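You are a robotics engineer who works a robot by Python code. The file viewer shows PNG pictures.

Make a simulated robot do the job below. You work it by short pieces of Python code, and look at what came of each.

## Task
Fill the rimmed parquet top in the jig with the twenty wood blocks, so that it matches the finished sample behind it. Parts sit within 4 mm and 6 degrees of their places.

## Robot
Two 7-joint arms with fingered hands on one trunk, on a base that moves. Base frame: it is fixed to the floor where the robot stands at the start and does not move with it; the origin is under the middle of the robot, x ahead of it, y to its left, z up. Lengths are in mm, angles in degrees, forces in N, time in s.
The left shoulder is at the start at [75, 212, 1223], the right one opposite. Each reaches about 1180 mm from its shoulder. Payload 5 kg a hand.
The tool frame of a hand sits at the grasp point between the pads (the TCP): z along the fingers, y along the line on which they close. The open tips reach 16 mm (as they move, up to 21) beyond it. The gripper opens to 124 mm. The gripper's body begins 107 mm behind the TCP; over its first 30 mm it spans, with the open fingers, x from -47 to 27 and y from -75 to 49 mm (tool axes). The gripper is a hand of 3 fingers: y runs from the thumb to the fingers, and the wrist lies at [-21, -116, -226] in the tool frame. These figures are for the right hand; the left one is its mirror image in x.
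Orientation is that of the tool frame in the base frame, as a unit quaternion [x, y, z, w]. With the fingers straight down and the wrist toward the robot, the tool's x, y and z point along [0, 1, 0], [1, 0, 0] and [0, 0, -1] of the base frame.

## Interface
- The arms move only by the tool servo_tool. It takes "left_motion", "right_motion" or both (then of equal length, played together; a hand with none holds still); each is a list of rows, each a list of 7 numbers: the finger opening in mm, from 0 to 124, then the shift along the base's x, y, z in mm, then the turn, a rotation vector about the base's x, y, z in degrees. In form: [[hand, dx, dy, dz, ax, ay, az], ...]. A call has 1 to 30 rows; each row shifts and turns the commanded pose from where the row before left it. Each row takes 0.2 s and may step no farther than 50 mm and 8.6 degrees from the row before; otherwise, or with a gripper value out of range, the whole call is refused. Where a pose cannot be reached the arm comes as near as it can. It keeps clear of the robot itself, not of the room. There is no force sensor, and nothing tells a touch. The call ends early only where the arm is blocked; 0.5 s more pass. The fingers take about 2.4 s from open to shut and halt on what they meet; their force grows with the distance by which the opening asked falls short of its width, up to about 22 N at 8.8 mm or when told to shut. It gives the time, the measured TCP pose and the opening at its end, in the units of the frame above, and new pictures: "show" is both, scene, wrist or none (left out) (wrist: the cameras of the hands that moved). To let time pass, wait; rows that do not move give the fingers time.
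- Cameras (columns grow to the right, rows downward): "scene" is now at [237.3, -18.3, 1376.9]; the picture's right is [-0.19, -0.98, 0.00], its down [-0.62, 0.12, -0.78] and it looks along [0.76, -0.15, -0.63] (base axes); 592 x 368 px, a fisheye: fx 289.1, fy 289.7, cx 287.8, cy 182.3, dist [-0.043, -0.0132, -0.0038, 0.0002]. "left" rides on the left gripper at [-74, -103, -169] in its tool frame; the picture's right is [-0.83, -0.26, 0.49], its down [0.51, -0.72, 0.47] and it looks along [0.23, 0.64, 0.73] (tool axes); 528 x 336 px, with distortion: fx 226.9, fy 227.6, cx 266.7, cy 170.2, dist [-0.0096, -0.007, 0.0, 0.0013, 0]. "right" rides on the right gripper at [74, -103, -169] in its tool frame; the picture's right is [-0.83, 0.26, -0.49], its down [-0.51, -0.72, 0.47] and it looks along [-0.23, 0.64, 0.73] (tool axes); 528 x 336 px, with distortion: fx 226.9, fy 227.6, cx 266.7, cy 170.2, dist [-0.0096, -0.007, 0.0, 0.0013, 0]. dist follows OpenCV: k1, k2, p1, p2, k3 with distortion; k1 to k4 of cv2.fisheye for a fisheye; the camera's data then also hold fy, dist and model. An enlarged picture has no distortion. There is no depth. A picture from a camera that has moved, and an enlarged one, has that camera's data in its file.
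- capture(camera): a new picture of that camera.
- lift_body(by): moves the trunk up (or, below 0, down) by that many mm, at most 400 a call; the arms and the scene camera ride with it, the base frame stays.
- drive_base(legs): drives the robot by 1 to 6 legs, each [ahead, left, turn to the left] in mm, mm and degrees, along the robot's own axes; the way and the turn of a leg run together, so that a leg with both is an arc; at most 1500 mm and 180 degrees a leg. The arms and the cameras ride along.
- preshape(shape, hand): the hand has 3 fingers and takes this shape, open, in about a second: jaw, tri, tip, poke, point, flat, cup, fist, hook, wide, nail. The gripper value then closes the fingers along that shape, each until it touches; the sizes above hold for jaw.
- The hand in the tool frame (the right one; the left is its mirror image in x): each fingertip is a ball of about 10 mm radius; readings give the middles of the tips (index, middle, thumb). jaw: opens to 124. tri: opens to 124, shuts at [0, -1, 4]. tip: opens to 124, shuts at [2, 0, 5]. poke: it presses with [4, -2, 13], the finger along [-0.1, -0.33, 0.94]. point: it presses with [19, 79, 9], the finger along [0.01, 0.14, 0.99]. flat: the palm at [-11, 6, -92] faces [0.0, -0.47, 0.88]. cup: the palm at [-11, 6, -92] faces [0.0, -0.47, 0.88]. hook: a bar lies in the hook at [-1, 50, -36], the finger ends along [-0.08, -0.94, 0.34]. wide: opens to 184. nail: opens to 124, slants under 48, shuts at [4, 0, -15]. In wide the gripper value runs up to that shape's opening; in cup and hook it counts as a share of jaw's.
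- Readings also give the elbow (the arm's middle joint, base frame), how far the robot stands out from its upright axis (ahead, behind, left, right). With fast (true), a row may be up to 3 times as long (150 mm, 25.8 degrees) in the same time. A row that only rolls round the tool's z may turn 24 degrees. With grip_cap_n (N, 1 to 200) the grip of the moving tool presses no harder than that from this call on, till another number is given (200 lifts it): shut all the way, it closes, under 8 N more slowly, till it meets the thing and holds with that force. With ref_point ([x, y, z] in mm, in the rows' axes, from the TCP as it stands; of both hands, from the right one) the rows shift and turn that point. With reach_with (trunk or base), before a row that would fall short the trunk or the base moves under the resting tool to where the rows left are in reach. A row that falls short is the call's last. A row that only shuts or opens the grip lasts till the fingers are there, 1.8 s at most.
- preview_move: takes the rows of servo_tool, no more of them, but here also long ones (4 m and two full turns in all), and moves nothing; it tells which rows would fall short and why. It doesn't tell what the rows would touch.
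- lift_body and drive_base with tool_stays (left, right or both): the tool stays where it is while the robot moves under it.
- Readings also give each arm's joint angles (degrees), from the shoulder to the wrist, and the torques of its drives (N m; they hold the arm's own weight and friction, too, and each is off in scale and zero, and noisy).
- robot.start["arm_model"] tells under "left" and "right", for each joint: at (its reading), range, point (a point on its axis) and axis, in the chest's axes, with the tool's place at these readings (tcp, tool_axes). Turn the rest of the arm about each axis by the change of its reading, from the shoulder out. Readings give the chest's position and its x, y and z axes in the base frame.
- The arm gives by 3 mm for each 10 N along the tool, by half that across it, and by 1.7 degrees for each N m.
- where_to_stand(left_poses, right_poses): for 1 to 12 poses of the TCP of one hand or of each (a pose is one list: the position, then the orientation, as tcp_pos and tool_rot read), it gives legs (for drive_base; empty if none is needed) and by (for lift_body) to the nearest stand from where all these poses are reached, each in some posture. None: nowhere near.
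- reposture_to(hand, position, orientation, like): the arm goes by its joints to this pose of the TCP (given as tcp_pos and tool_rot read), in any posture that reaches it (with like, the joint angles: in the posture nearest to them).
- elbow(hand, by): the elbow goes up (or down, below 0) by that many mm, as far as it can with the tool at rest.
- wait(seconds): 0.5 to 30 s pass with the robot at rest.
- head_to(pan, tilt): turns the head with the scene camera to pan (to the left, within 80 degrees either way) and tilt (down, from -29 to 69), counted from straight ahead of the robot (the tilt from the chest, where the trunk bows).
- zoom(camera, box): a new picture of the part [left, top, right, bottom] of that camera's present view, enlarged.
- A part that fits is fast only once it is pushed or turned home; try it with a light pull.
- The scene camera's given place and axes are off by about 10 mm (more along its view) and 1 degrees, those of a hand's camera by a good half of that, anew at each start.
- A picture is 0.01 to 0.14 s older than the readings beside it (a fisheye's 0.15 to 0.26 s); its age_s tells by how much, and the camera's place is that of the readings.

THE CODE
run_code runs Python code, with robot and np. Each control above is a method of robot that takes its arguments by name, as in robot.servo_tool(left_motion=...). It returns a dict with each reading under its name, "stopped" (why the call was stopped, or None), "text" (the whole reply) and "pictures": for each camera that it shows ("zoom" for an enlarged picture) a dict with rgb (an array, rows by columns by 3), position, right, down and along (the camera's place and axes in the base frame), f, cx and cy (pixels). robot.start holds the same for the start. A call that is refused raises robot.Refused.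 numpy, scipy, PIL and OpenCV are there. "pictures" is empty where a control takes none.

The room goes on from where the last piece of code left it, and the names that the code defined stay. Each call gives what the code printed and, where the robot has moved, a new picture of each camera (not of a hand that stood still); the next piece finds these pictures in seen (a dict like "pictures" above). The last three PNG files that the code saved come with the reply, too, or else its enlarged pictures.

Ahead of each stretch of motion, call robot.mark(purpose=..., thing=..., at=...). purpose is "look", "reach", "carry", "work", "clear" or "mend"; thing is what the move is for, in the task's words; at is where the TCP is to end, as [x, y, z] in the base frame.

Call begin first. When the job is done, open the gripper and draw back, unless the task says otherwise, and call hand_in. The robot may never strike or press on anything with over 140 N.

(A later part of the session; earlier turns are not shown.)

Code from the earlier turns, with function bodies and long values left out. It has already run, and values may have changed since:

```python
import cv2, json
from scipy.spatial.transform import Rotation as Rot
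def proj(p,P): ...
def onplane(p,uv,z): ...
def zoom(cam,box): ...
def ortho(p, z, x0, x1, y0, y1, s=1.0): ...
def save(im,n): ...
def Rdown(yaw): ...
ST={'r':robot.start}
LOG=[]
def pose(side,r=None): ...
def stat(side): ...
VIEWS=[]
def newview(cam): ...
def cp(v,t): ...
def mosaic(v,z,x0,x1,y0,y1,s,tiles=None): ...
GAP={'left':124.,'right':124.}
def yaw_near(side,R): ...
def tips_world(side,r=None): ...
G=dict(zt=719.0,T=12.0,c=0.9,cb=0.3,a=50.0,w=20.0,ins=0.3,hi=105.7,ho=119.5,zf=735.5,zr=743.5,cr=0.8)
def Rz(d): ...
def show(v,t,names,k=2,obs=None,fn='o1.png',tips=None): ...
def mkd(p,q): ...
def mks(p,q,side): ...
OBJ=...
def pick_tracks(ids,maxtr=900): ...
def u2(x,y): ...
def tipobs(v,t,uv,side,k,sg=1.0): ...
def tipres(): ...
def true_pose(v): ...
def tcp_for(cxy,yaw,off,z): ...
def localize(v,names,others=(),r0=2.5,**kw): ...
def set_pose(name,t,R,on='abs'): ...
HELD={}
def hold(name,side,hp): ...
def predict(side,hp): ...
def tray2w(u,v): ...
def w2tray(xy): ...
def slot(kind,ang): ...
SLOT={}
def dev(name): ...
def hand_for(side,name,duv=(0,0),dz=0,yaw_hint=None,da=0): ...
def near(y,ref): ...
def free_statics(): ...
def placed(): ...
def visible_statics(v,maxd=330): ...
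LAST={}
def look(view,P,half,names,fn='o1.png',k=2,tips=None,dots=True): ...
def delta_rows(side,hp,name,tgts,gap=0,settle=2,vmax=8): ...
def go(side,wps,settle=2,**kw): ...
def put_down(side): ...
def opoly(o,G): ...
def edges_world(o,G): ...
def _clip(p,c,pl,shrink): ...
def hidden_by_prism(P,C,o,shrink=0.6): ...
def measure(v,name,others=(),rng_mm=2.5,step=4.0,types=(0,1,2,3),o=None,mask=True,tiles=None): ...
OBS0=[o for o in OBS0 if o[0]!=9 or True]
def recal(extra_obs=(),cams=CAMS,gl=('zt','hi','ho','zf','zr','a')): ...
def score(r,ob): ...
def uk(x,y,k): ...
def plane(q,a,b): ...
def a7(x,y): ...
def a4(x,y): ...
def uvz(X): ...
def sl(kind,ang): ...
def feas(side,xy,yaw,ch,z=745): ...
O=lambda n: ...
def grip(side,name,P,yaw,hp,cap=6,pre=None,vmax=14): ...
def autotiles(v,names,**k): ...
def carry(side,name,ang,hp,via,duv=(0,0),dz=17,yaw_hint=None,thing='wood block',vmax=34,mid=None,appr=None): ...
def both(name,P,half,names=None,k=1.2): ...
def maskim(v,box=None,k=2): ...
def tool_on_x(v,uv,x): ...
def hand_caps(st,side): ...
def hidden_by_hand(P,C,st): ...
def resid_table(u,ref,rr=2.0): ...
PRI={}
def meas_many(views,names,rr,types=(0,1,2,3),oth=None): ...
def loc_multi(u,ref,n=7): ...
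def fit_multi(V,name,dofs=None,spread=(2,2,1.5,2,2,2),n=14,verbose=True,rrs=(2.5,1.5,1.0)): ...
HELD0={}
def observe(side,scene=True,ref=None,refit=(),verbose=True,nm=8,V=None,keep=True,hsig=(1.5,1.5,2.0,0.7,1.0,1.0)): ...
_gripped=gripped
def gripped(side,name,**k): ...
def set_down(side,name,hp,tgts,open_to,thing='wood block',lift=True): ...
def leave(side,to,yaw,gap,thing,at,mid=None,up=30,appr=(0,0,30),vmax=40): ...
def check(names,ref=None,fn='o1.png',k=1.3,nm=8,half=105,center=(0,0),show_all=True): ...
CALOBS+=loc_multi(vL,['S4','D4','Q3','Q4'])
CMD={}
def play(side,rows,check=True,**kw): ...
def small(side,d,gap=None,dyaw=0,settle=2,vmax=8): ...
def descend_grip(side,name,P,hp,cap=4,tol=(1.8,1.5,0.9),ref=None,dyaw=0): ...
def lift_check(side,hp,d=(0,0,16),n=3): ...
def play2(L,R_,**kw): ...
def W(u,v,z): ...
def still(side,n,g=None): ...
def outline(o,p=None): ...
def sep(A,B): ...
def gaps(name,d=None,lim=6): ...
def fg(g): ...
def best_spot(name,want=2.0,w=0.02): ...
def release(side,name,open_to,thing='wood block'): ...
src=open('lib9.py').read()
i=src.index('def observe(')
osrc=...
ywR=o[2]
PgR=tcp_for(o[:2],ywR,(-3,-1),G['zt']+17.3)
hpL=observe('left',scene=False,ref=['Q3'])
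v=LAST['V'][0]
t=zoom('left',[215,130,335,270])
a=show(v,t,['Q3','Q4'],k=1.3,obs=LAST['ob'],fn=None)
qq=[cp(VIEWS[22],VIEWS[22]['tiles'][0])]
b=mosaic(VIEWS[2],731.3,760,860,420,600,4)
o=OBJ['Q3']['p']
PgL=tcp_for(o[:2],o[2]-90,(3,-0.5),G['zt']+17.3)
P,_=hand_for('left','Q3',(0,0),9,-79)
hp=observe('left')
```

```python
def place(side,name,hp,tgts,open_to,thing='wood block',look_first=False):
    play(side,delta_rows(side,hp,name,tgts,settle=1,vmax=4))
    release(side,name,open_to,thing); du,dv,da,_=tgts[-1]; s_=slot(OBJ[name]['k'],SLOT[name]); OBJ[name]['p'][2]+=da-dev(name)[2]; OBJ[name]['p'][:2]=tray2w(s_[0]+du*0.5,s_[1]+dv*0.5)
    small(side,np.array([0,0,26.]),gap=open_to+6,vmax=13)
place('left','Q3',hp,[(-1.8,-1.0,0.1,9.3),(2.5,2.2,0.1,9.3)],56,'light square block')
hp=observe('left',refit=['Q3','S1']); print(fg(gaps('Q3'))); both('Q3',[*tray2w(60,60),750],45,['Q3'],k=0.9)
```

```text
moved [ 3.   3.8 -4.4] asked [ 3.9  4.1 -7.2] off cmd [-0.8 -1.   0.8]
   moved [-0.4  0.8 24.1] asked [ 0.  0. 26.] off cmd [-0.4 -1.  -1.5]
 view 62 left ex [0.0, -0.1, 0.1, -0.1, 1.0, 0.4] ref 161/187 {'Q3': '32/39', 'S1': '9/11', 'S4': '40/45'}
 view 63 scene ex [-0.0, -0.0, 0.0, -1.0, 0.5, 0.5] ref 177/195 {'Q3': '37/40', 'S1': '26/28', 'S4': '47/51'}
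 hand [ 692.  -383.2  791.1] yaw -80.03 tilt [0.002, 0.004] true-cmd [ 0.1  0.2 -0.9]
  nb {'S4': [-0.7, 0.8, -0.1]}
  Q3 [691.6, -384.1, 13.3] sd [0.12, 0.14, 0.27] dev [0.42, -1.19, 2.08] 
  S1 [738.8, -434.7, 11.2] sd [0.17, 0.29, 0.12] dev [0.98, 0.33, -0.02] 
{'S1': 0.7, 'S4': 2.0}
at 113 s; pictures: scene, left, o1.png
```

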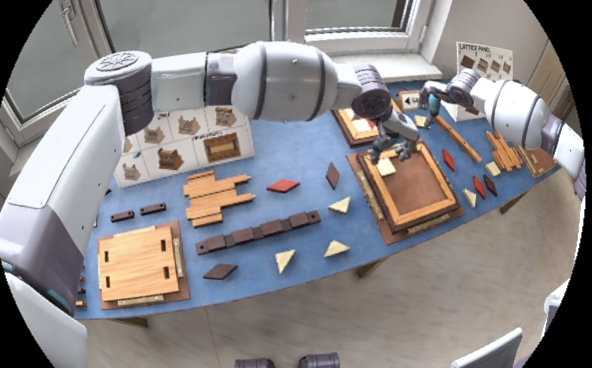

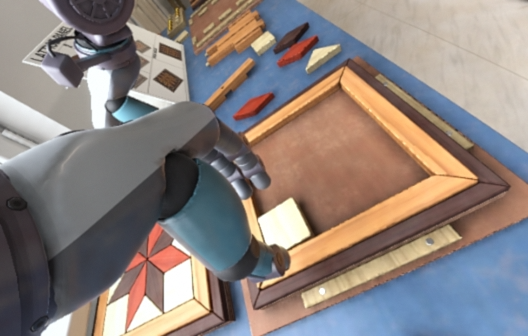

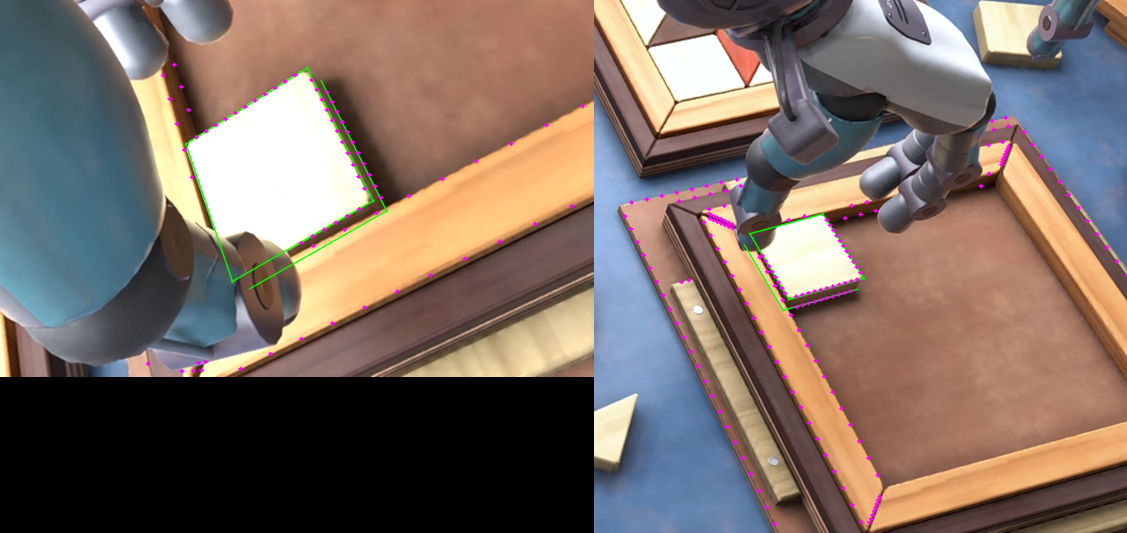

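```python
v57=VIEWS[57]; tt=[t for t in v57['tiles']]
print('card corner',uvz(onplane(cp(VIEWS[59],VIEWS[59]['base']),[(303,73),(232,126)],720.5)[0]),uvz(onplane(cp(VIEWS[59],VIEWS[59]['base']),[(232,126)],720.5)[0]))
o=OBJ['Q4']['p']; ywL=o[2]-90; PgL=tcp_for(o[:2],ywL,(3,1),G['zt']+17.3)
robot.mark(purpose='reach',thing='light square block',at=PgL.tolist())
go('left',[(W(570,-400,820),-80,60),(W(615,0,825),-80,60),(W(660,330,820),-86,60),(W(830,345,795),ywL,60),(PgL+[0,6,28],ywL,60)],start=hp,vmax=45); stat('left')
hp=observe('right',scene=False,ref=['Q1']); o=OBJ['Q1']['p']; PgR=tcp_for(o[:2],o[2],(-3,-1),G['zt']+17.3)
robot.mark(purpose='reach',thing='light square block by the sign',at=PgR.tolist())
descend_grip('right','Q1',PgR,hp,cap=3,tol=(3,2.5,0.9)); hp=gripped('right','Q1',spread=(1.2,1.2,1.5,0,0,0))
```

```text
card corner [754.7 235.2 720.5] [879.1 222.9 720.5]
   moved [119.4 855.2 -26.3] asked [117.7 854.6 -26.5] off cmd [ 1.3 -0.4 -1.3]
left p [810.9 470.7 764.3] yaw -87.25 z [-0.002, -0.004, -1.0] gap 60.8 jaw tips [[-9.2, 39.0, 5.4], [15.5, 40.1, 5.4], [-0.4, -40.3, 4.1]] q [105.9, 58.9, -102.0, 56.1, 136.7, -73.0, -104.7] elb [421.0, 526.4, 1154.4] t 119.4
 view 64 right ex [0.0, 0.0, -0.0, -0.1, -0.6, -0.9] ref 51/55 {}
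 hand [ 879.9 -590.1  762.7] yaw -10.98 tilt [-0.003, 0.006] true-cmd [ 1.  -0.4 -4.5]
  nb {}
   moved [  2.3   4.2 -22.6] asked [  1.6   1.5 -26.1] off cmd [ 1.8  2.9 -0.1]
 down err [ 3.2 -0.2 -4.1] reading z 21.75901035521747 vision z 21.4
Traceback (most recent call last):
  File "code82", line 9, in <module>
    descend_grip('right','Q1',PgR,hp,cap=3,tol=(3,2.5,0.9)); hp=gripped('right','Q1',spread=(1.2,1.2,1.5,0,0,0))
    ~~~~~~~~~~~~^^^^^^^^^^^^^^^^^^^^^^^^^^^^^^^^^^^^^^^^^^^
  File "code68", line 16, in descend_grip
    if np.any(np.abs(e)>np.array(tol)*2.5): raise RuntimeError('too far off')
                                            ^^^^^^^^^^^^^^^^^^^^^^^^^^^^^^^^^
RuntimeError: too far off
at 121 s; pictures: scene, right, left, 648_zoom.png, 652_zoom.png
```

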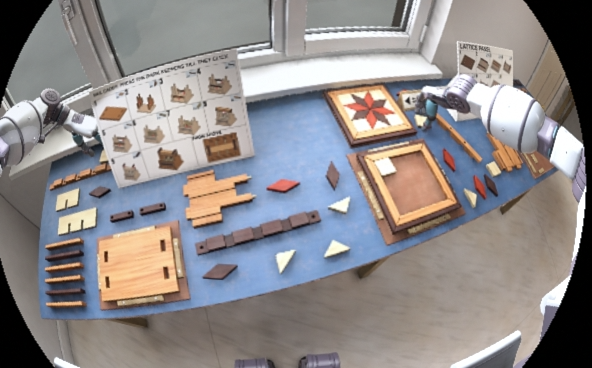

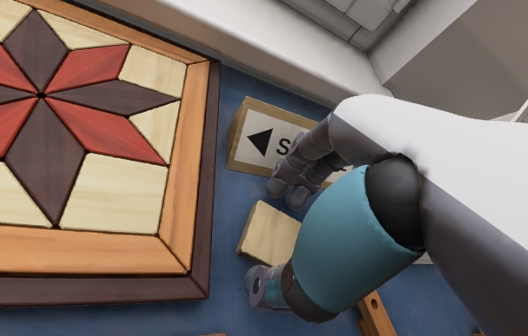

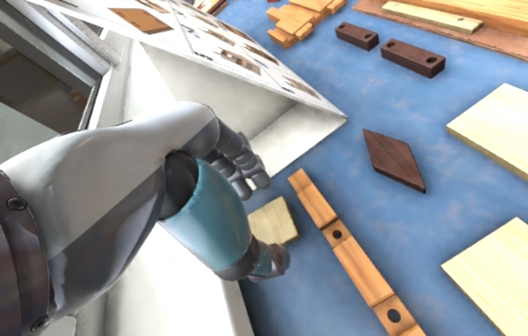

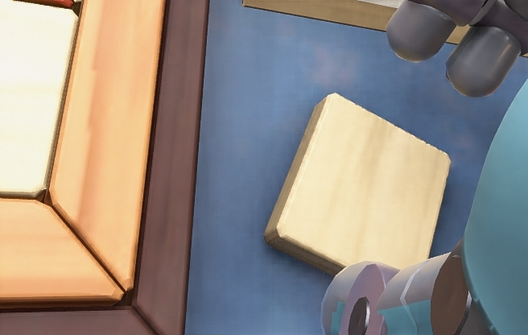

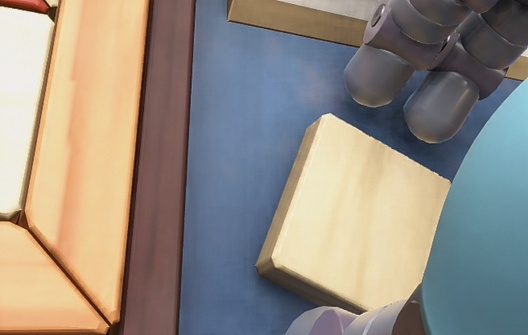

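```python
ERR={'left':[(np.zeros(3),np.array(e)) for e in[(0.7,2.1,0.7),(1.6,0,-.3),(-.2,.5,.2),(-1.4,.4,-.8),(1,.2,-1.4),(.1,.2,-.9)]],
     'right':[(np.zeros(3),np.array(e)) for e in[(-1.3,1.6,.3),(.8,1.5,.5),(3.4,1.7,-.2),(2.1,1.1,-1.1),(2.4,1,-.4),(1.5,2.5,-.4)]]}
def note_err(side,hp): ERR[side].append((hp[0].copy(),hp[0]-CMD[side]))
def est(side,hp,wg=1.0):
    gb=np.median([e for _,e in ERR[side][-25:]],axis=0); loc=[]
    for p,e in ERR[side][::-1]:
        if np.linalg.norm(p-hp[0])>45: break
        loc.append(gb+np.clip(e-gb,-2,2))
    return CMD[side]+(np.sum(loc,axis=0)+gb*wg)/(len(loc)+wg)
_obs=observe
def observe(side,**k):
    hp=_obs(side,**k)
    if k.get('V') is None: note_err(side,hp)
    return hp
_dr=delta_rows
def delta_rows(side,hp,name,tgts,w=None,**k):
    rows=_dr(side,hp,name,tgts,**k); c=hp[0]-est(side,hp); c*=1.0 if w is None else w
    n=max(1,sum(1 for r in rows if r[1:]==rows[0][1:]))
    for i in range(n): rows[i]=[rows[i][0],*map(float,np.array(rows[i][1:4])+c/n),*rows[i][4:]]
    print('   lag allowance',c); return rows
def descend_grip(side,name,P,hp,cap=3,tol=(3,2.5,0.9),ref=None,dyaw=0,first=True):
    if first:
        small(side,P-est(side,hp,2.0),dyaw=dyaw); hp=observe(side,scene=False,ref=ref or [name],verbose=False)
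    e=(hp[0]-P)@hp[1]; print(' down err',e,'reading z %.1f'%(pose(side)[0][2]-G['zt']),'vision z %.1f'%(hp[0][2]-G['zt']))
    if np.any(np.abs(e)>6): raise RuntimeError('too far off')
    rows=[]; e2=np.abs(e); e2[2]=abs(e[2]+0.3)
    if np.any(e2>np.array(tol)+[0,0,0.3]): rows=[[GAP[side],*map(float,P-0.7*hp[0]-0.3*est(side,hp)),0,0,0],[GAP[side],0,0,0,0,0,0]]
    play(side,rows+[[0,0,0,0,0,0,0]]*2,grip_cap_n=cap); stat(side)
def gripped(side,name,**k):
    PRI[name]=(OBJ[name]['p'].copy(),np.array([2.5,2.5,3,1,1,1])); hp=_gripped(side,name,**k); PRI.clear(); HELD0[name]=HELD[side]; return hp
hp=LAST['hp']
descend_grip('right','Q1',PgR,hp,cap=3,first=False); hp=gripped('right','Q1',spread=(1.2,1.2,1.5,0,0,0))
```

```text
down err [ 3.2 -0.2 -4.1] reading z 21.8 vision z 21.4
   moved [-0.3 -4.1 -4.5] asked [-0.6 -2.8 -4.1] off cmd [ 2.1  1.5 -0.4]
right p [ 882.1 -589.5  736.6] yaw -10.96 z [-0.002, 0.006, -1.0] gap 45.2 jaw tips [[8.2, 31.8, 4.8], [-15.9, 31.4, 5.1], [0.0, -35.9, 3.9]] q [100.7, 64.7, -97.3, 84.9, 52.5, -38.3, 53.5] elb [376.2, -705.1, 1145.7] t 122.7
   Q1 score 23.0/27 [880.73, -591.85, -11.64] sd [0.13, 0.1, 0.35]
 view 66 ['D3'] 0 ex [0.0, 0.0, 0.0] hand [ 882.1 -589.5  736.6] in hand [-2.7 -0.8 17.2] angle -0.7
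at 123 s; pictures: scene, right, o1.png
```

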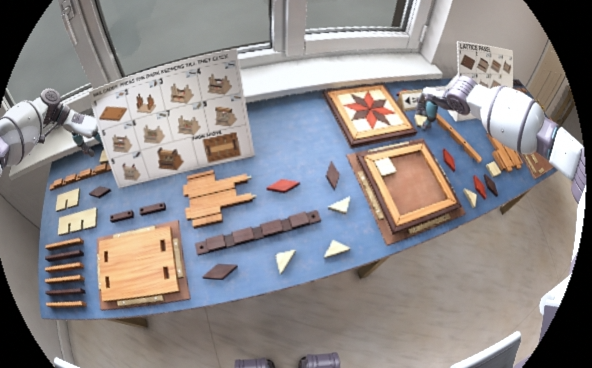

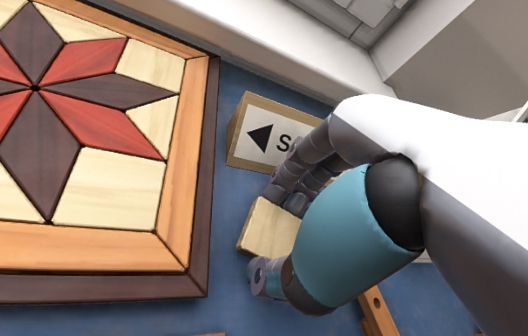

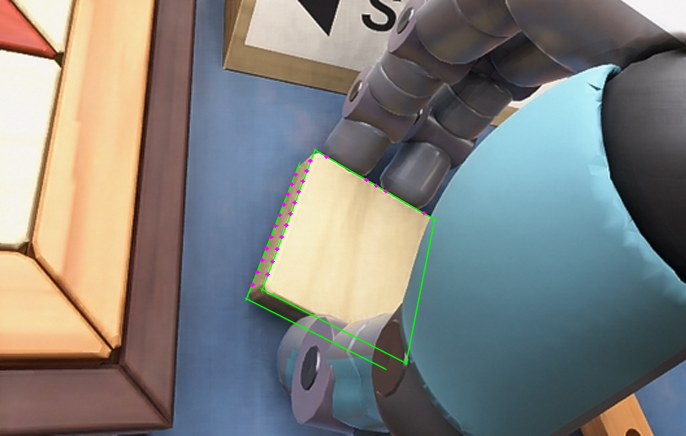

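```python
def gbias(side): return np.median([e for _,e in ERR[side][-25:]],axis=0)
def cmdpose(side): return (CMD[side]+gbias(side),pose(side)[1])
def fetch(side,name,ang,hp,via,duv,yaw_hint,thing,mid=None,d=(0,0,16),dz=17.5,vmax=38):
    SLOT[name]=ang; P,_=hand_for(side,name,(0,0),9,yaw_hint); robot.mark(purpose='carry',thing=thing,at=P.tolist())
    lift_check(side,hp,d=d); carry(side,name,ang,cmdpose(side),via,duv=duv,dz=dz,yaw_hint=yaw_hint,thing=thing,mid=mid,vmax=vmax)
    return observe(side)
hp=fetch('right','Q1',315,hp,[(-10,5,30)],(-2,2),11,'light square block'); both('Q1',[*tray2w(60,-60),750],45,['Q1'],k=0.8)
```

```text
moved [-0.2  0.1 15.2] asked [ 0.  0. 16.] off cmd [ 1.9  1.6 -1.2]
 gap 45.2 -> 44.6
to [ 712.3 -497.1  771.9] 11.9
   moved [-170.3   90.1   17.1] asked [-169.5   92.4   19.2] off cmd [ 1.1 -0.6 -3.3]
right p [ 711.6 -499.3  768.9] yaw 11.77 z [0.0, 0.0, -1.0] gap 44.6 jaw tips [[8.4, 31.2, 5.0], [-15.9, 31.4, 5.1], [0.0, -35.9, 3.9]] q [100.4, 80.4, -100.3, 113.8, 48.2, -34.7, 43.1] elb [261.0, -756.1, 1184.3] t 126.0
 view 67 right ex [-0.0, -0.0, 0.1, 0.2, 0.4, -0.4] ref 54/57 {'Q1': '27/33', 'S1': '38/44', 'S3': '3/5'}
 view 68 scene ex [-0.0, 0.0, 0.0, -0.3, 0.6, 0.6] ref 128/133 {'Q1': '37/44', 'S1': '36/38', 'S3': '40/48'}
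 hand [ 711.9 -498.8  768.5] yaw 11.82 tilt [0.001, -0.0] true-cmd [ 1.4 -0.1 -3.7]
  nb {'S1': [1.0, 0.2, -0.0], 'S3': [0.2, 0.1, -0.3]}
  Q1 [711.6, -502.5, 11.1, 751.0, -1.0, -0.2] sd [0.28, 0.22, 0.3, 0.35, 0.38, 0.48] dev [-2.85, -0.53, -0.1] over floor 13.8
  in hand [-3.5 -1.1 17.5] {'S1': 4.8, 'S3': 0.6}
at 126 s; pictures: scene, right, o1.png
```

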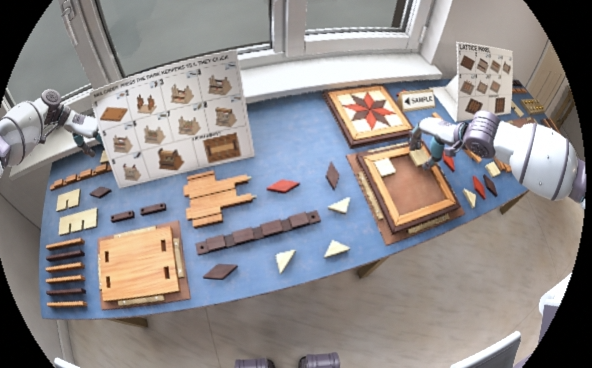

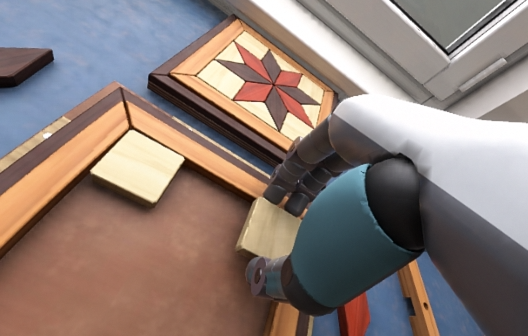

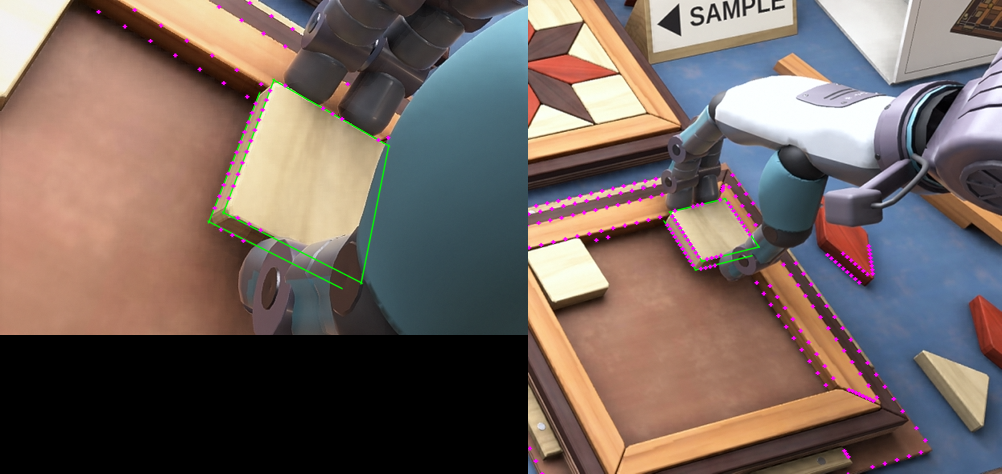

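```python
src=open('lib5.py').read()
import inspect
def rows_for(side,wps,vmax=40.,wmax=7.5,ease=True,start=None):
    p0,R0=start or pose(side); Ps=[p0];Gs=[GAP[side]];Ys=[yaw_near(side,R0)]
    for p,y,g in wps: Ps.append(np.array(p,float)); Ys.append(y); Gs.append(g)
    Ps=np.array(Ps);Ys=np.array(Ys,float);Gs=np.array(Gs,float)
    seg=np.maximum(np.linalg.norm(np.diff(Ps,axis=0),axis=1)/vmax,np.abs(np.diff(Ys))/wmax)+1e-6
    s=np.r_[0,np.cumsum(seg)]; L=s[-1]; n=max(1,int(np.ceil(L)))
    while True:
        k=n-np.arange(n); w=np.minimum(1,np.minimum((np.arange(n)+1)*0.45,0.1*k**1.5 if vmax>25 else 0.3*k))
        if w.sum()>=L: break
        n+=1
    ss=np.r_[0,np.cumsum(w)]/w.sum()*L; h=np.minimum(np.minimum(ss,L-ss),0.6)
    A=np.mean([np.array([np.interp(ss+k*h,s,c) for c in(*Ps.T,Ys,Gs)]).T for k in np.linspace(-1,1,7)],axis=0)
    tilt0=Rot.from_matrix(R0@Rdown(Ys[0]).T).as_rotvec()*0.5; rows=[];Rp=None
    for k in range(n+1):
        Rk=Rot.from_rotvec(tilt0*(1-ss[k]/L))*Rot.from_euler('z',A[k,3],degrees=True)
        if k: rows.append([float(np.clip(A[k,4],0,124)),*(A[k,:3]-A[k-1,:3]),*np.degrees((Rk*Rp.inv()).as_rotvec())])
        Rp=Rk
    return [[float(x) for x in r] for r in rows]
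place('right','Q1',hp,[(-2,1.3,-0.1,12.5),(-1.5,1.3,-0.1,9.1),(1.8,-2.0,-0.1,9.1)],56,'light square block')
hp=observe('right',refit=['Q1']); print(fg(gaps('Q1'))); both('Q1',[*tray2w(60,-60),750],45,['Q1'],k=0.8)
```

```text
lag allowance [-0.  -0.8 -2.3]
   moved [ 4.5  2.7 -1.2] asked [ 4.8 -1.3 -7. ] off cmd [0.8 3.4 2.5]
   moved [-0.4 -2.  22.6] asked [ 0.  0. 26.] off cmd [ 1.   0.6 -2. ]
 view 69 right ex [0.1, -0.1, 0.0, 0.5, 1.1, -0.3] ref 71/77 {'Q1': '32/35', 'S1': '47/57', 'S3': '9/11'}
 view 70 scene ex [-0.0, 0.0, 0.0, -0.8, 1.0, 0.6] ref 147/155 {'Q1': '38/42', 'S1': '48/53', 'S3': '48/58'}
 hand [ 717.1 -497.9  789.1] yaw 11.81 tilt [0.004, 0.001] true-cmd [ 1.8  2.1 -2.1]
  nb {'S1': [1.1, 0.3, -0.0], 'S3': [0.0, 0.1, -0.3]}
  Q1 [714.4, -500.6, 13.4] sd [0.1, 0.15, 0.25] dev [0.21, 0.79, 2.2] 
{'S1': 1.0, 'S3': 1.0}
at 129 s; pictures: scene, right, o1.png
```

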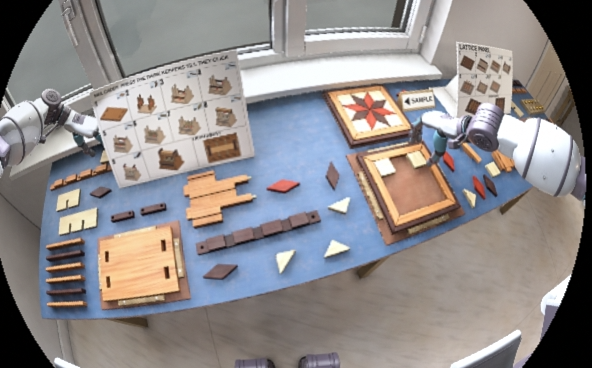

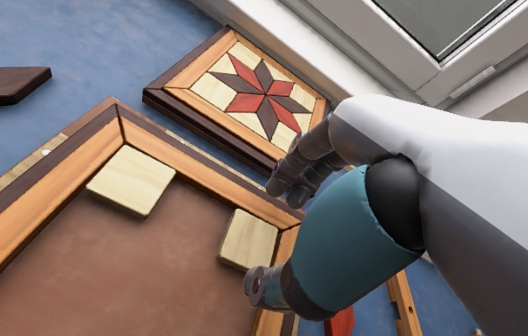

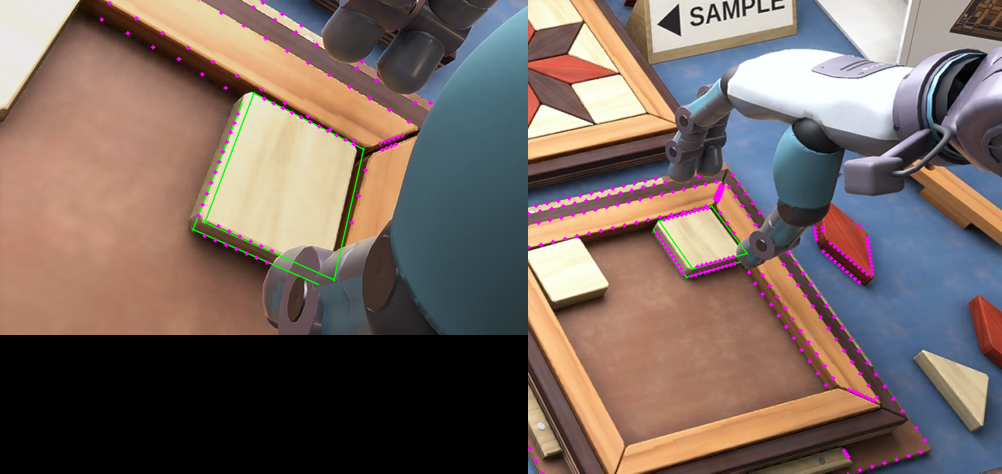

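```python
HIST=[]
_play2=play
def play(side,rows,check=True,**kw):
    a=len(LOG)-1; r=_play2(side,rows,check,**kw); HIST.append(dict(side=side,rows=np.array(rows),a=a,b=len(LOG)-1,view=len(VIEWS))); return r
def foot(P,yaw,gap,side):
    m=1 if side=='right' else -1; y=10+gap/2; R=Rdown(yaw)
    return [((P+R@[x*m,yy,0])[:2],r) for x,yy,r in((8.6,y-0.3,9),(-16,y-0.3,9),(0,-y-1.2,10.8))]
def footmap(v,box,s_,plans,fn='o1.png',z=731.3):
    x0,x1,y0,y1=box; im=mosaic(v,z,x0,x1,y0,y1,s_)
    for (P,yaw,gap,side),col in zip(plans,[(0,255,0),(255,255,0),(255,0,255),(0,255,255),(255,255,255)]*3):
        for c,r in foot(P,yaw,gap,side): cv2.circle(im,(int((y1-c[1])*s_),int((x1-c[0])*s_)),int(r*s_),col,1,cv2.LINE_AA)
    save(im,fn)
pl=[]
o=OBJ['Q2']['p']; pl.append((tcp_for(o[:2],o[2],(-3,-1),0),o[2],60,'right'))
for n in('R3','D3','R2'):
    o=OBJ[n]['p']; pl.append((tcp_for(o[:2],o[2]+67.5,(4,-1),0),o[2]+67.5,41,'right'))
o=OBJ['T4']['p']; pl.append((tcp_for(o[:2],o[2],(-4,-14),0),o[2],36,'right'))
footmap(VIEWS[4],(530,780,-900,-580),3.2,pl)
```

```text
at 129 s; pictures: o1.png
```

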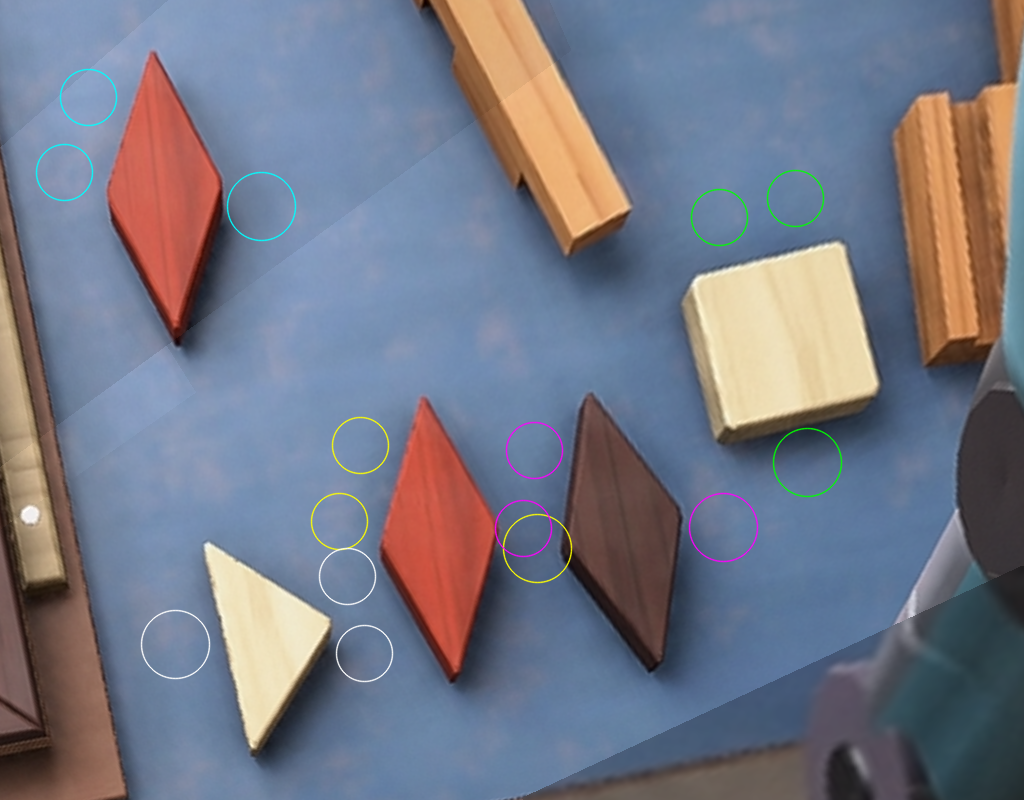

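```python
o=OBJ['Q2']['p']; PgR=tcp_for(o[:2],o[2],(-3,-1),G['zt']+17.3)
robot.mark(purpose='reach',thing='light square block',at=PgR.tolist())
go('right',[(hp[0]+[0,-25,20],12,60),(PgR+[0,25,70],o[2],60),(PgR+[0,0,32],o[2],60)],start=cmdpose('right')); stat('right')
hpR=observe('right',scene=False,ref=['Q2'])
hp=observe('left',scene=False,ref=['Q4']); o=OBJ['Q4']['p']; PgL=tcp_for(o[:2],o[2]-90,(3,0),G['zt']+17.3)
robot.mark(purpose='reach',thing='light square block',at=PgL.tolist())
descend_grip('left','Q4',PgL,hp,cap=3); hp=gripped('left','Q4',spread=(1.2,1.2,1.5,0,0,0))
```

```text
moved [ -43.6 -323.5  -21.5] asked [ -41.4 -324.   -22.2] off cmd [-1.2  1.1 -1.3]
right p [ 672.7 -822.9  767.7] yaw 13.65 z [0.003, -0.005, -1.0] gap 59.8 jaw tips [[9.2, 38.8, 4.8], [-15.1, 39.5, 5.3], [0.1, -40.6, 4.3]] q [95.5, 89.9, -95.8, 81.2, 123.4, -29.7, -44.6] elb [186.2, -771.2, 1204.0] t 132.6
 view 71 right ex [0.1, 0.1, 0.1, -0.6, -0.4, 0.4] ref 96/142 {}
 hand [ 671.8 -822.8  767.8] yaw 13.71 tilt [0.002, -0.003] true-cmd [-2.1  1.2 -1.2]
  nb {}
 view 72 left ex [0.0, -0.0, 0.0, -0.3, -0.2, -0.3] ref 78/87 {}
 hand [811.4 468.9 764.8] yaw -87.21 tilt [-0.002, -0.001] true-cmd [ 1.8 -2.2 -0.8]
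  nb {}
   moved [ -2.9  -4.1 -27.8] asked [ -0.9  -6.3 -28.1] off cmd [-0.   0.1 -0.1]
 down err [-0.6 -1.3 -0.4] reading z 18.0 vision z 17.7
left p [808.7 465.  737.1] yaw -87.25 z [-0.002, -0.002, -1.0] gap 46.5 jaw tips [[-9.4, 30.9, 4.8], [16.1, 31.8, 3.2], [-0.7, -35.3, 2.1]] q [103.3, 58.1, -100.9, 55.4, 136.7, -71.5, -105.7] elb [423.3, 521.8, 1137.7] t 135.5
   Q4 score 20.2/23 [814.69, 465.46, 2.75] sd [0.12, 0.19, 0.5]
   Q4 score 8.1/15 [813.47, 465.61, 6.45] sd [0.24, 0.21, 0.75]
 view 74 ['D4'] 50 ex [0.1, 0.3, -0.7] hand [808.9 465.5 736.3] in hand [ 5.8  0.3 16.9] angle 90.0
at 136 s; pictures: scene, right, left, o1.png
```

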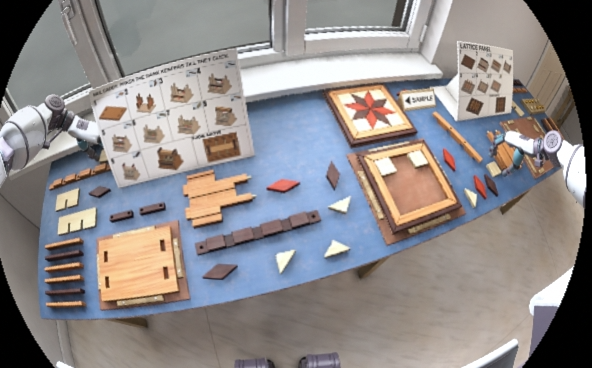

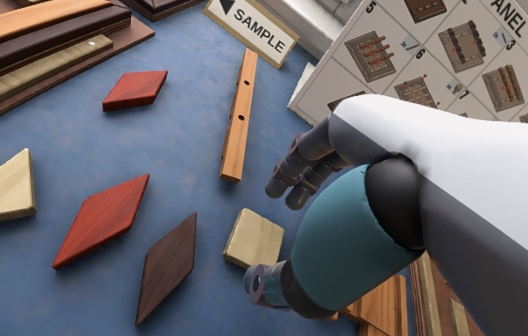

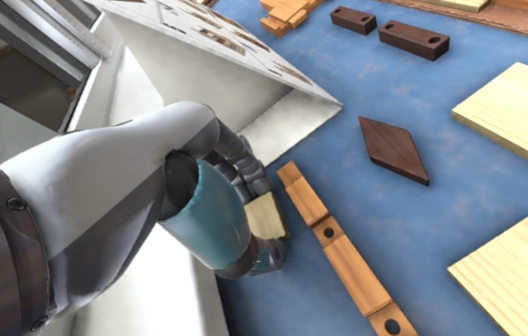

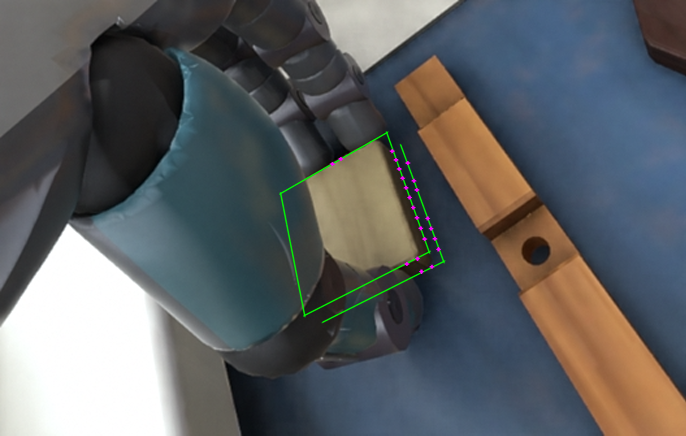

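```python
src=open('lib6.py').read(); i=src.index('def measure('); j=src.index('def meas_many(')
exec(src[i:j].replace("b/np.linalg.norm(b),sg,s))","b/np.linalg.norm(b),sg,s,gr[k]))"))
def score(r,ob): sg=np.array([x[4] for x in ob]); g=np.array([min(1,x[6]/8.) if len(x)>6 else 1 for x in ob]); return (g*np.exp(-0.5*(r/np.maximum(sg*1.3,0.2))**2)).sum()
v=LAST['V'][0]; OBJ['Q4']['p'][0]=818; ob=fit_multi([v],'Q4',n=14,spread=(2.5,1,1.5,0,0,0)); hold('Q4','left',hp); HELD0['Q4']=HELD['left']; print(HELD['left'][1])
CALOBS[:]=[o for o in CALOBS if o[1]!='Q4_0']; OBS0[:]=[o for o in OBS0 if o[1]!='Q4_0']
t=zoom('left',[178,140,338,300]); show(v,t,['Q4'],k=1,obs=ob,fn='o2.png')
hp=fetch('left','Q4',135,hp,[(-12,20,28)],(2,-2),11,'light square block',mid=[(W(800,345,795),-87),(W(650,320,815),-75),(W(600,0,815),-35)],d=(-2,2,18),vmax=44)
both('Q4',[*tray2w(-60,60),750],45,['Q4'],k=0.8)
```

```text
Q4 score 23.3/26 [818.45, 465.74, 3.37] sd [0.1, 0.21, 0.43]
   Q4 score 21.9/28 [818.24, 465.6, 2.46] sd [0.11, 0.19, 0.48]
[ 9.5  0.2 16.9]
   moved [-1.2  0.5 16.2] asked [-2.  2. 18.] off cmd [ 0.8 -1.3 -2.1]
 gap 46.5 -> 46.4
to [ 576.4 -417.3  771.6] 10.6
   moved [-232.2 -883.6   18. ] asked [-230.9 -884.5   16.8] off cmd [-0.6 -0.5 -0.9]
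left p [ 575.3 -418.1  771.3] yaw 10.55 z [0.001, -0.006, -1.0] gap 46.1 jaw tips [[-9.4, 30.9, 4.8], [15.8, 30.5, 5.8], [0.8, -34.1, 2.4]] q [85.7, -9.7, -92.8, 96.6, 22.5, -110.0, 107.3] elb [542.7, 16.9, 966.8] t 143.3
S4 not seen
 view 75 left ex [0.1, -0.0, 0.0, 0.3, 0.4, 1.0] ref 110/123 {'Q4': '22/27', 'S2': '41/44'}
 view 76 scene ex [-0.0, -0.0, -0.0, -0.3, 0.5, 0.1] ref 54/58 {}
 hand [ 575.6 -417.2  772.5] yaw 10.57 tilt [0.001, -0.003] true-cmd [-0.3  0.4  0.3]
  nb {'S2': [-0.3, 1.0, 0.1], 'S4': [-0.7, 0.8, -0.1]}
  Q4 [571.7, -408.1, 101.0, 755.3, 1.2, 1.0] sd [0.42, 0.33, 0.46, 0.56, 0.83, 0.82] dev [-1.08, -1.52, -0.17] over floor 18.1
  in hand [ 9.8 -2.1 17.2] {'S2': 0.1, 'S4': 3.3}
at 143 s; pictures: scene, left, o2.png, o1.png
```

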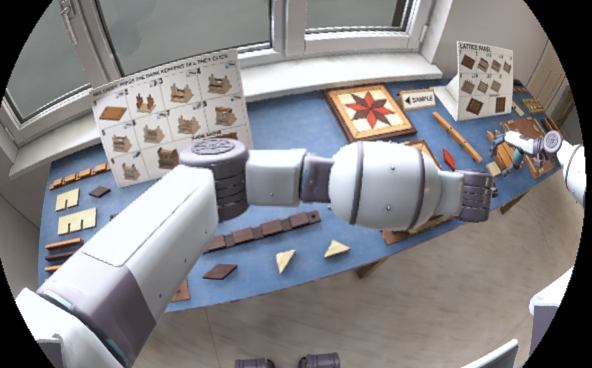

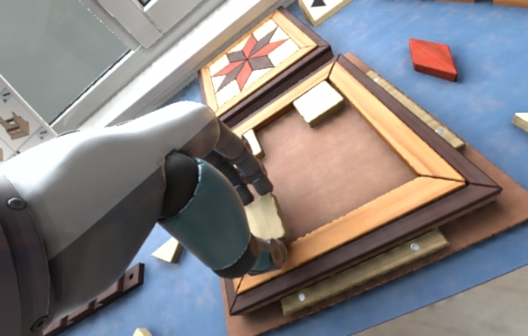

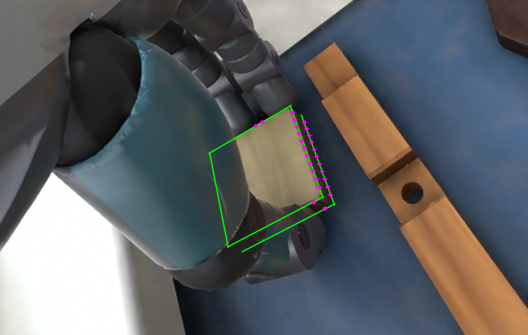

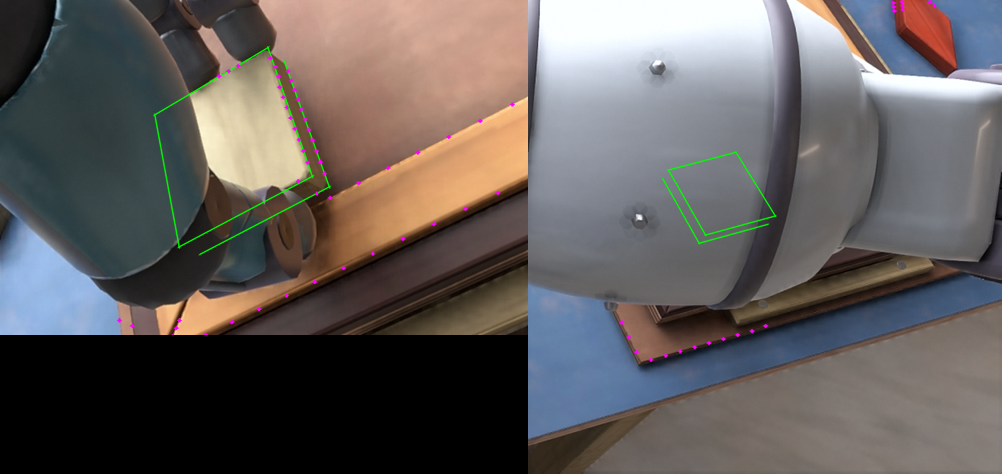

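```python
def state(name): return np.r_[dev(name),OBJ[name]['p'][3]-G['zf']]
def step(side,name,hp,tgts,scene=True,w=0.0,verbose=False,**k):
    rows=_dr(side,hp,name,tgts,vmax=5)
    play(side,rows); hp=observe(side,scene=scene,verbose=verbose,**k)
    print(' ->',state(name).round(2).tolist(),'tilt',OBJ[name]['p'][4:6].round(1).tolist(),'TCPz %.1f'%hp[0][2],'in hand',HELD[side][1],fg(gaps(name))); return hp
hp=step('left','Q4',hp,[(1.5,-1.8,0,14),(1.5,-1.8,0,9.6)],scene=False)
v=LAST['V'][0]; look(v,[*tray2w(-60,50),750],45,['Q4','S2'],k=1.0);
```

```text
moved [ 3.1  0.1 -5.5] asked [ 2.6  0.2 -8.5] off cmd [-0.1 -0.6  2.1]
S4 not seen
  in hand [ 9.8 -1.3 17.2] {'S2': 3.2, 'S4': 4.1}
 -> [2.16, -2.39, -0.39, 12.36] tilt [1.7, 0.3] TCPz 766.7 in hand [ 9.8 -1.3 17.2] {'S2': 3.2, 'S4': 4.1}
at 144 s; pictures: scene, left, o1.png
```

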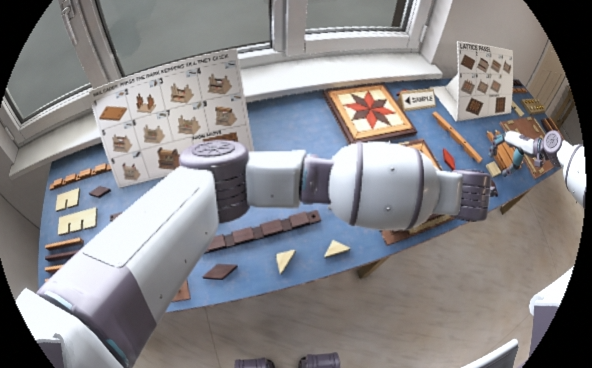

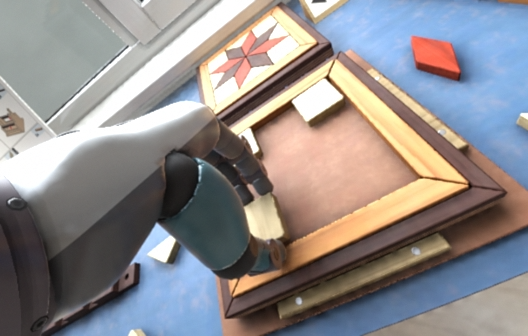

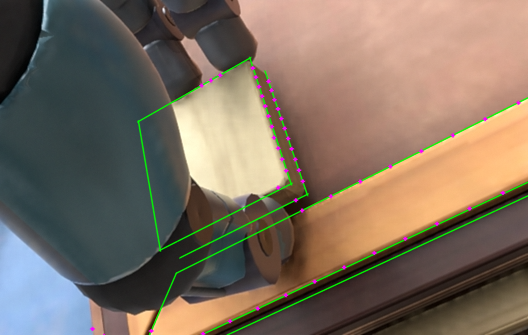

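```python
t=zoom('left',[240,215,328,271]); a=cv2.resize(t['rgb'],None,fx=1.3,fy=1.3,interpolation=cv2.INTER_CUBIC)
t=zoom('right',[225,250,313,306]); b=cv2.resize(t['rgb'],None,fx=1.3,fy=1.3,interpolation=cv2.INTER_CUBIC); save(np.hstack([a,b]),'o1.png')
s=newview('scene'); s['e0']=VIEWS[76]['e0']; s['ex']=s['e0']; TW=tips_world('right'); c=proj(s['base'],TW.mean(0))[0]
t=zoom('scene',[c[0]-20,c[1]-22,c[0]+22,c[1]+20]); show(s,t,[],k=1.5,fn='o2.png',tips='right'); print(t['f'])
for L in LOG[-3:]: print(L['left_joint torques'],L['left_fingertips'],L['left_joint angles'])
```

```text
1740.1
[29.94, -14.82, 15.1, 9.28, -1.67, 0.05, 0.04] [[-9.4, 30.9, 4.8], [15.8, 30.5, 5.8], [-0.4, -35.3, 3.7]] [85.7, -9.8, -92.8, 96.5, 22.5, -110.0, 107.3]
[30.15, -14.96, 15.35, 8.92, -1.56, -0.08, -0.04] [[-9.4, 30.9, 4.8], [15.8, 30.5, 5.8], [0.8, -34.1, 2.4]] [85.7, -9.7, -92.8, 96.6, 22.5, -110.0, 107.3]
[26.85, -12.84, 11.84, 8.08, -0.93, 0.19, -0.1] [[-9.4, 30.9, 4.8], [15.8, 30.5, 5.8], [0.8, -34.1, 2.4]] [85.2, -9.7, -92.7, 95.7, 22.3, -109.4, 107.3]
at 144 s; pictures: o1.png, o2.png
```

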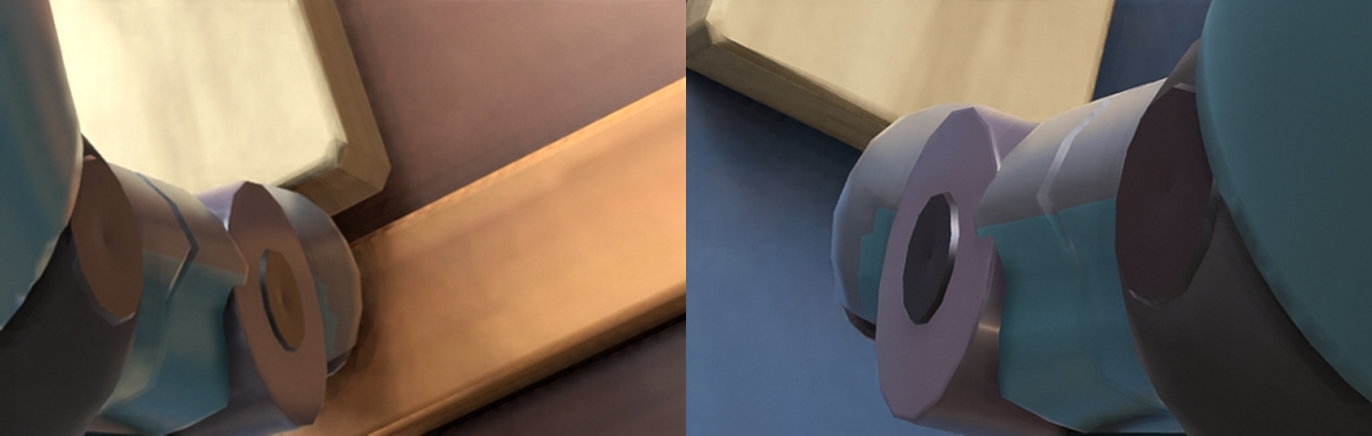

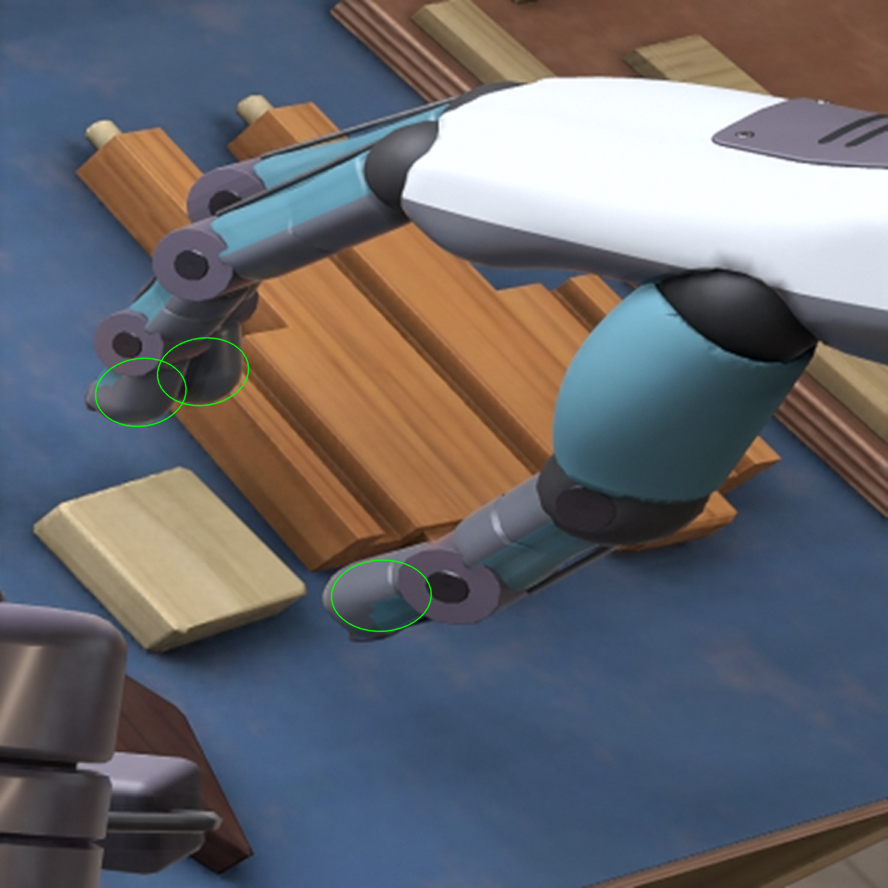

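```python
t0_=zoom('left',[240,215,328,271])['rgb']
hp=step('left','Q4',hp,[(1.8,-2.2,-0.39,9.8)],scene=False)
t1_=zoom('left',[240,215,328,271])['rgb']; save(np.hstack([t0_,t1_]),'o1.png'); print(ST['r']['left_joint torques'],ST['r']['left_fingertips'])
```

```text
moved [-0.3  0.1 -0.3] asked [-0.4  0.1 -2.6] off cmd [ 0.  -0.6  4.3]
S4 not seen
  in hand [ 9.8 -1.3 17.1] {'S2': 3.5, 'S4': 3.9}
 -> [2.25, -2.17, -0.26, 11.49] tilt [1.6, 0.7] TCPz 765.8 in hand [ 9.8 -1.3 17.1] {'S2': 3.5, 'S4': 3.9}
[25.01, -12.02, 9.92, 6.19, -0.44, 0.27, -0.23] [[-9.4, 30.9, 4.8], [15.8, 30.5, 5.8], [0.8, -34.1, 2.4]]
at 145 s; pictures: scene, o1.png
```

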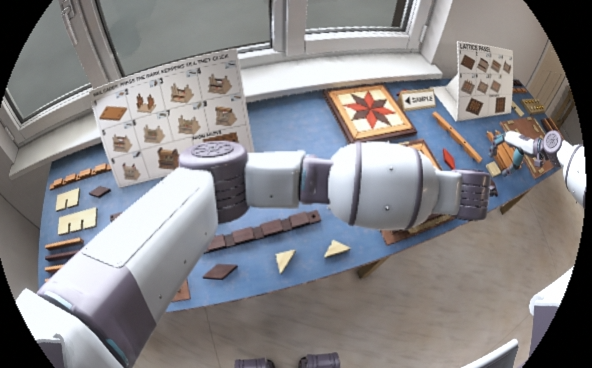

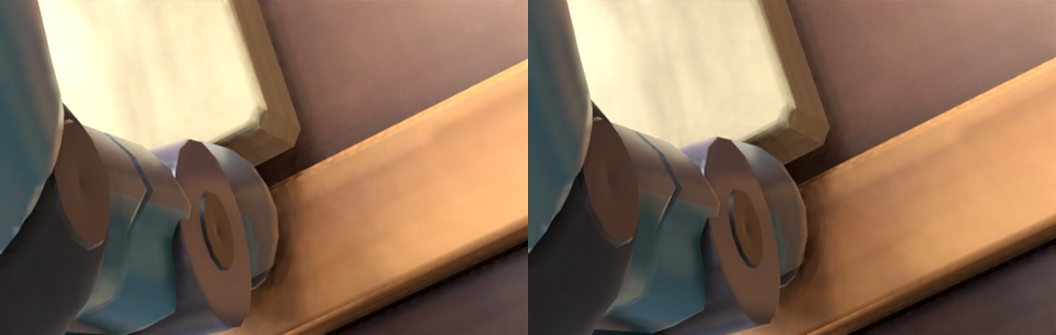

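```python
R_=Rz(OBJ['tray']['p'][2]); d=R_@[-2.6,2.0,0]
play('left',[[0,0,0,3.5,0,0,0],[0,*map(float,d+[0,0,1.0]),0,0,0],[0,0,0,0,0,0,0],[0,0,0,0,0,0,0]])
hp=observe('left',scene=False,verbose=False); print(state('Q4'),hp[0],fg(gaps('Q4')))
def let_go(side,name,hp,open_to,thing='wood block',scene=True,nm=12):
    s0=state(name); yh=HELD[side][1][1]
    release(side,name,open_to,thing); play(side,still(side,1))
    hp=observe(side,scene=scene,refit=[name],verbose=False,nm=nm); s1=dev(name); sh=hp[1].T@Rz(OBJ['tray']['p'][2])@np.r_[s1[:2]-s0[:2],0]
    print(' landed',s1.round(2).tolist(),'shift in tool',sh[:2].round(1).tolist(),'turn %.1f'%(s1[2]-s0[2]),'(in-hand y was %.1f)'%yh,fg(gaps(name)),'n',sum(o[1]==name for o in LAST['ob'])); return hp
hp=let_go('left','Q4',hp,56,'light square block',scene=False)
v=LAST['V'][0]; look(v,[*tray2w(-60,50),750],45,['Q4'],k=1.0);
```

```text
moved [-3.7  1.7  0.2] asked [-2.9  1.5  4.5] off cmd [-0.7 -0.4  0. ]
S4 not seen
  in hand [ 9.   0.6 16.9] {'S2': 0.9, 'S4': 1.3}
[ 0.2 -0.2  1.6 11.5] [ 573.8 -415.4  765.7] {'S2': 0.9, 'S4': 1.3}
S4 not seen
 landed [1.11, -5.1, -0.67] shift in tool [-4.9, 1.0] turn -2.3 (in-hand y was 0.6) {'S2': 2.2} n 36
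at 148 s; pictures: scene, left, o1.png
```

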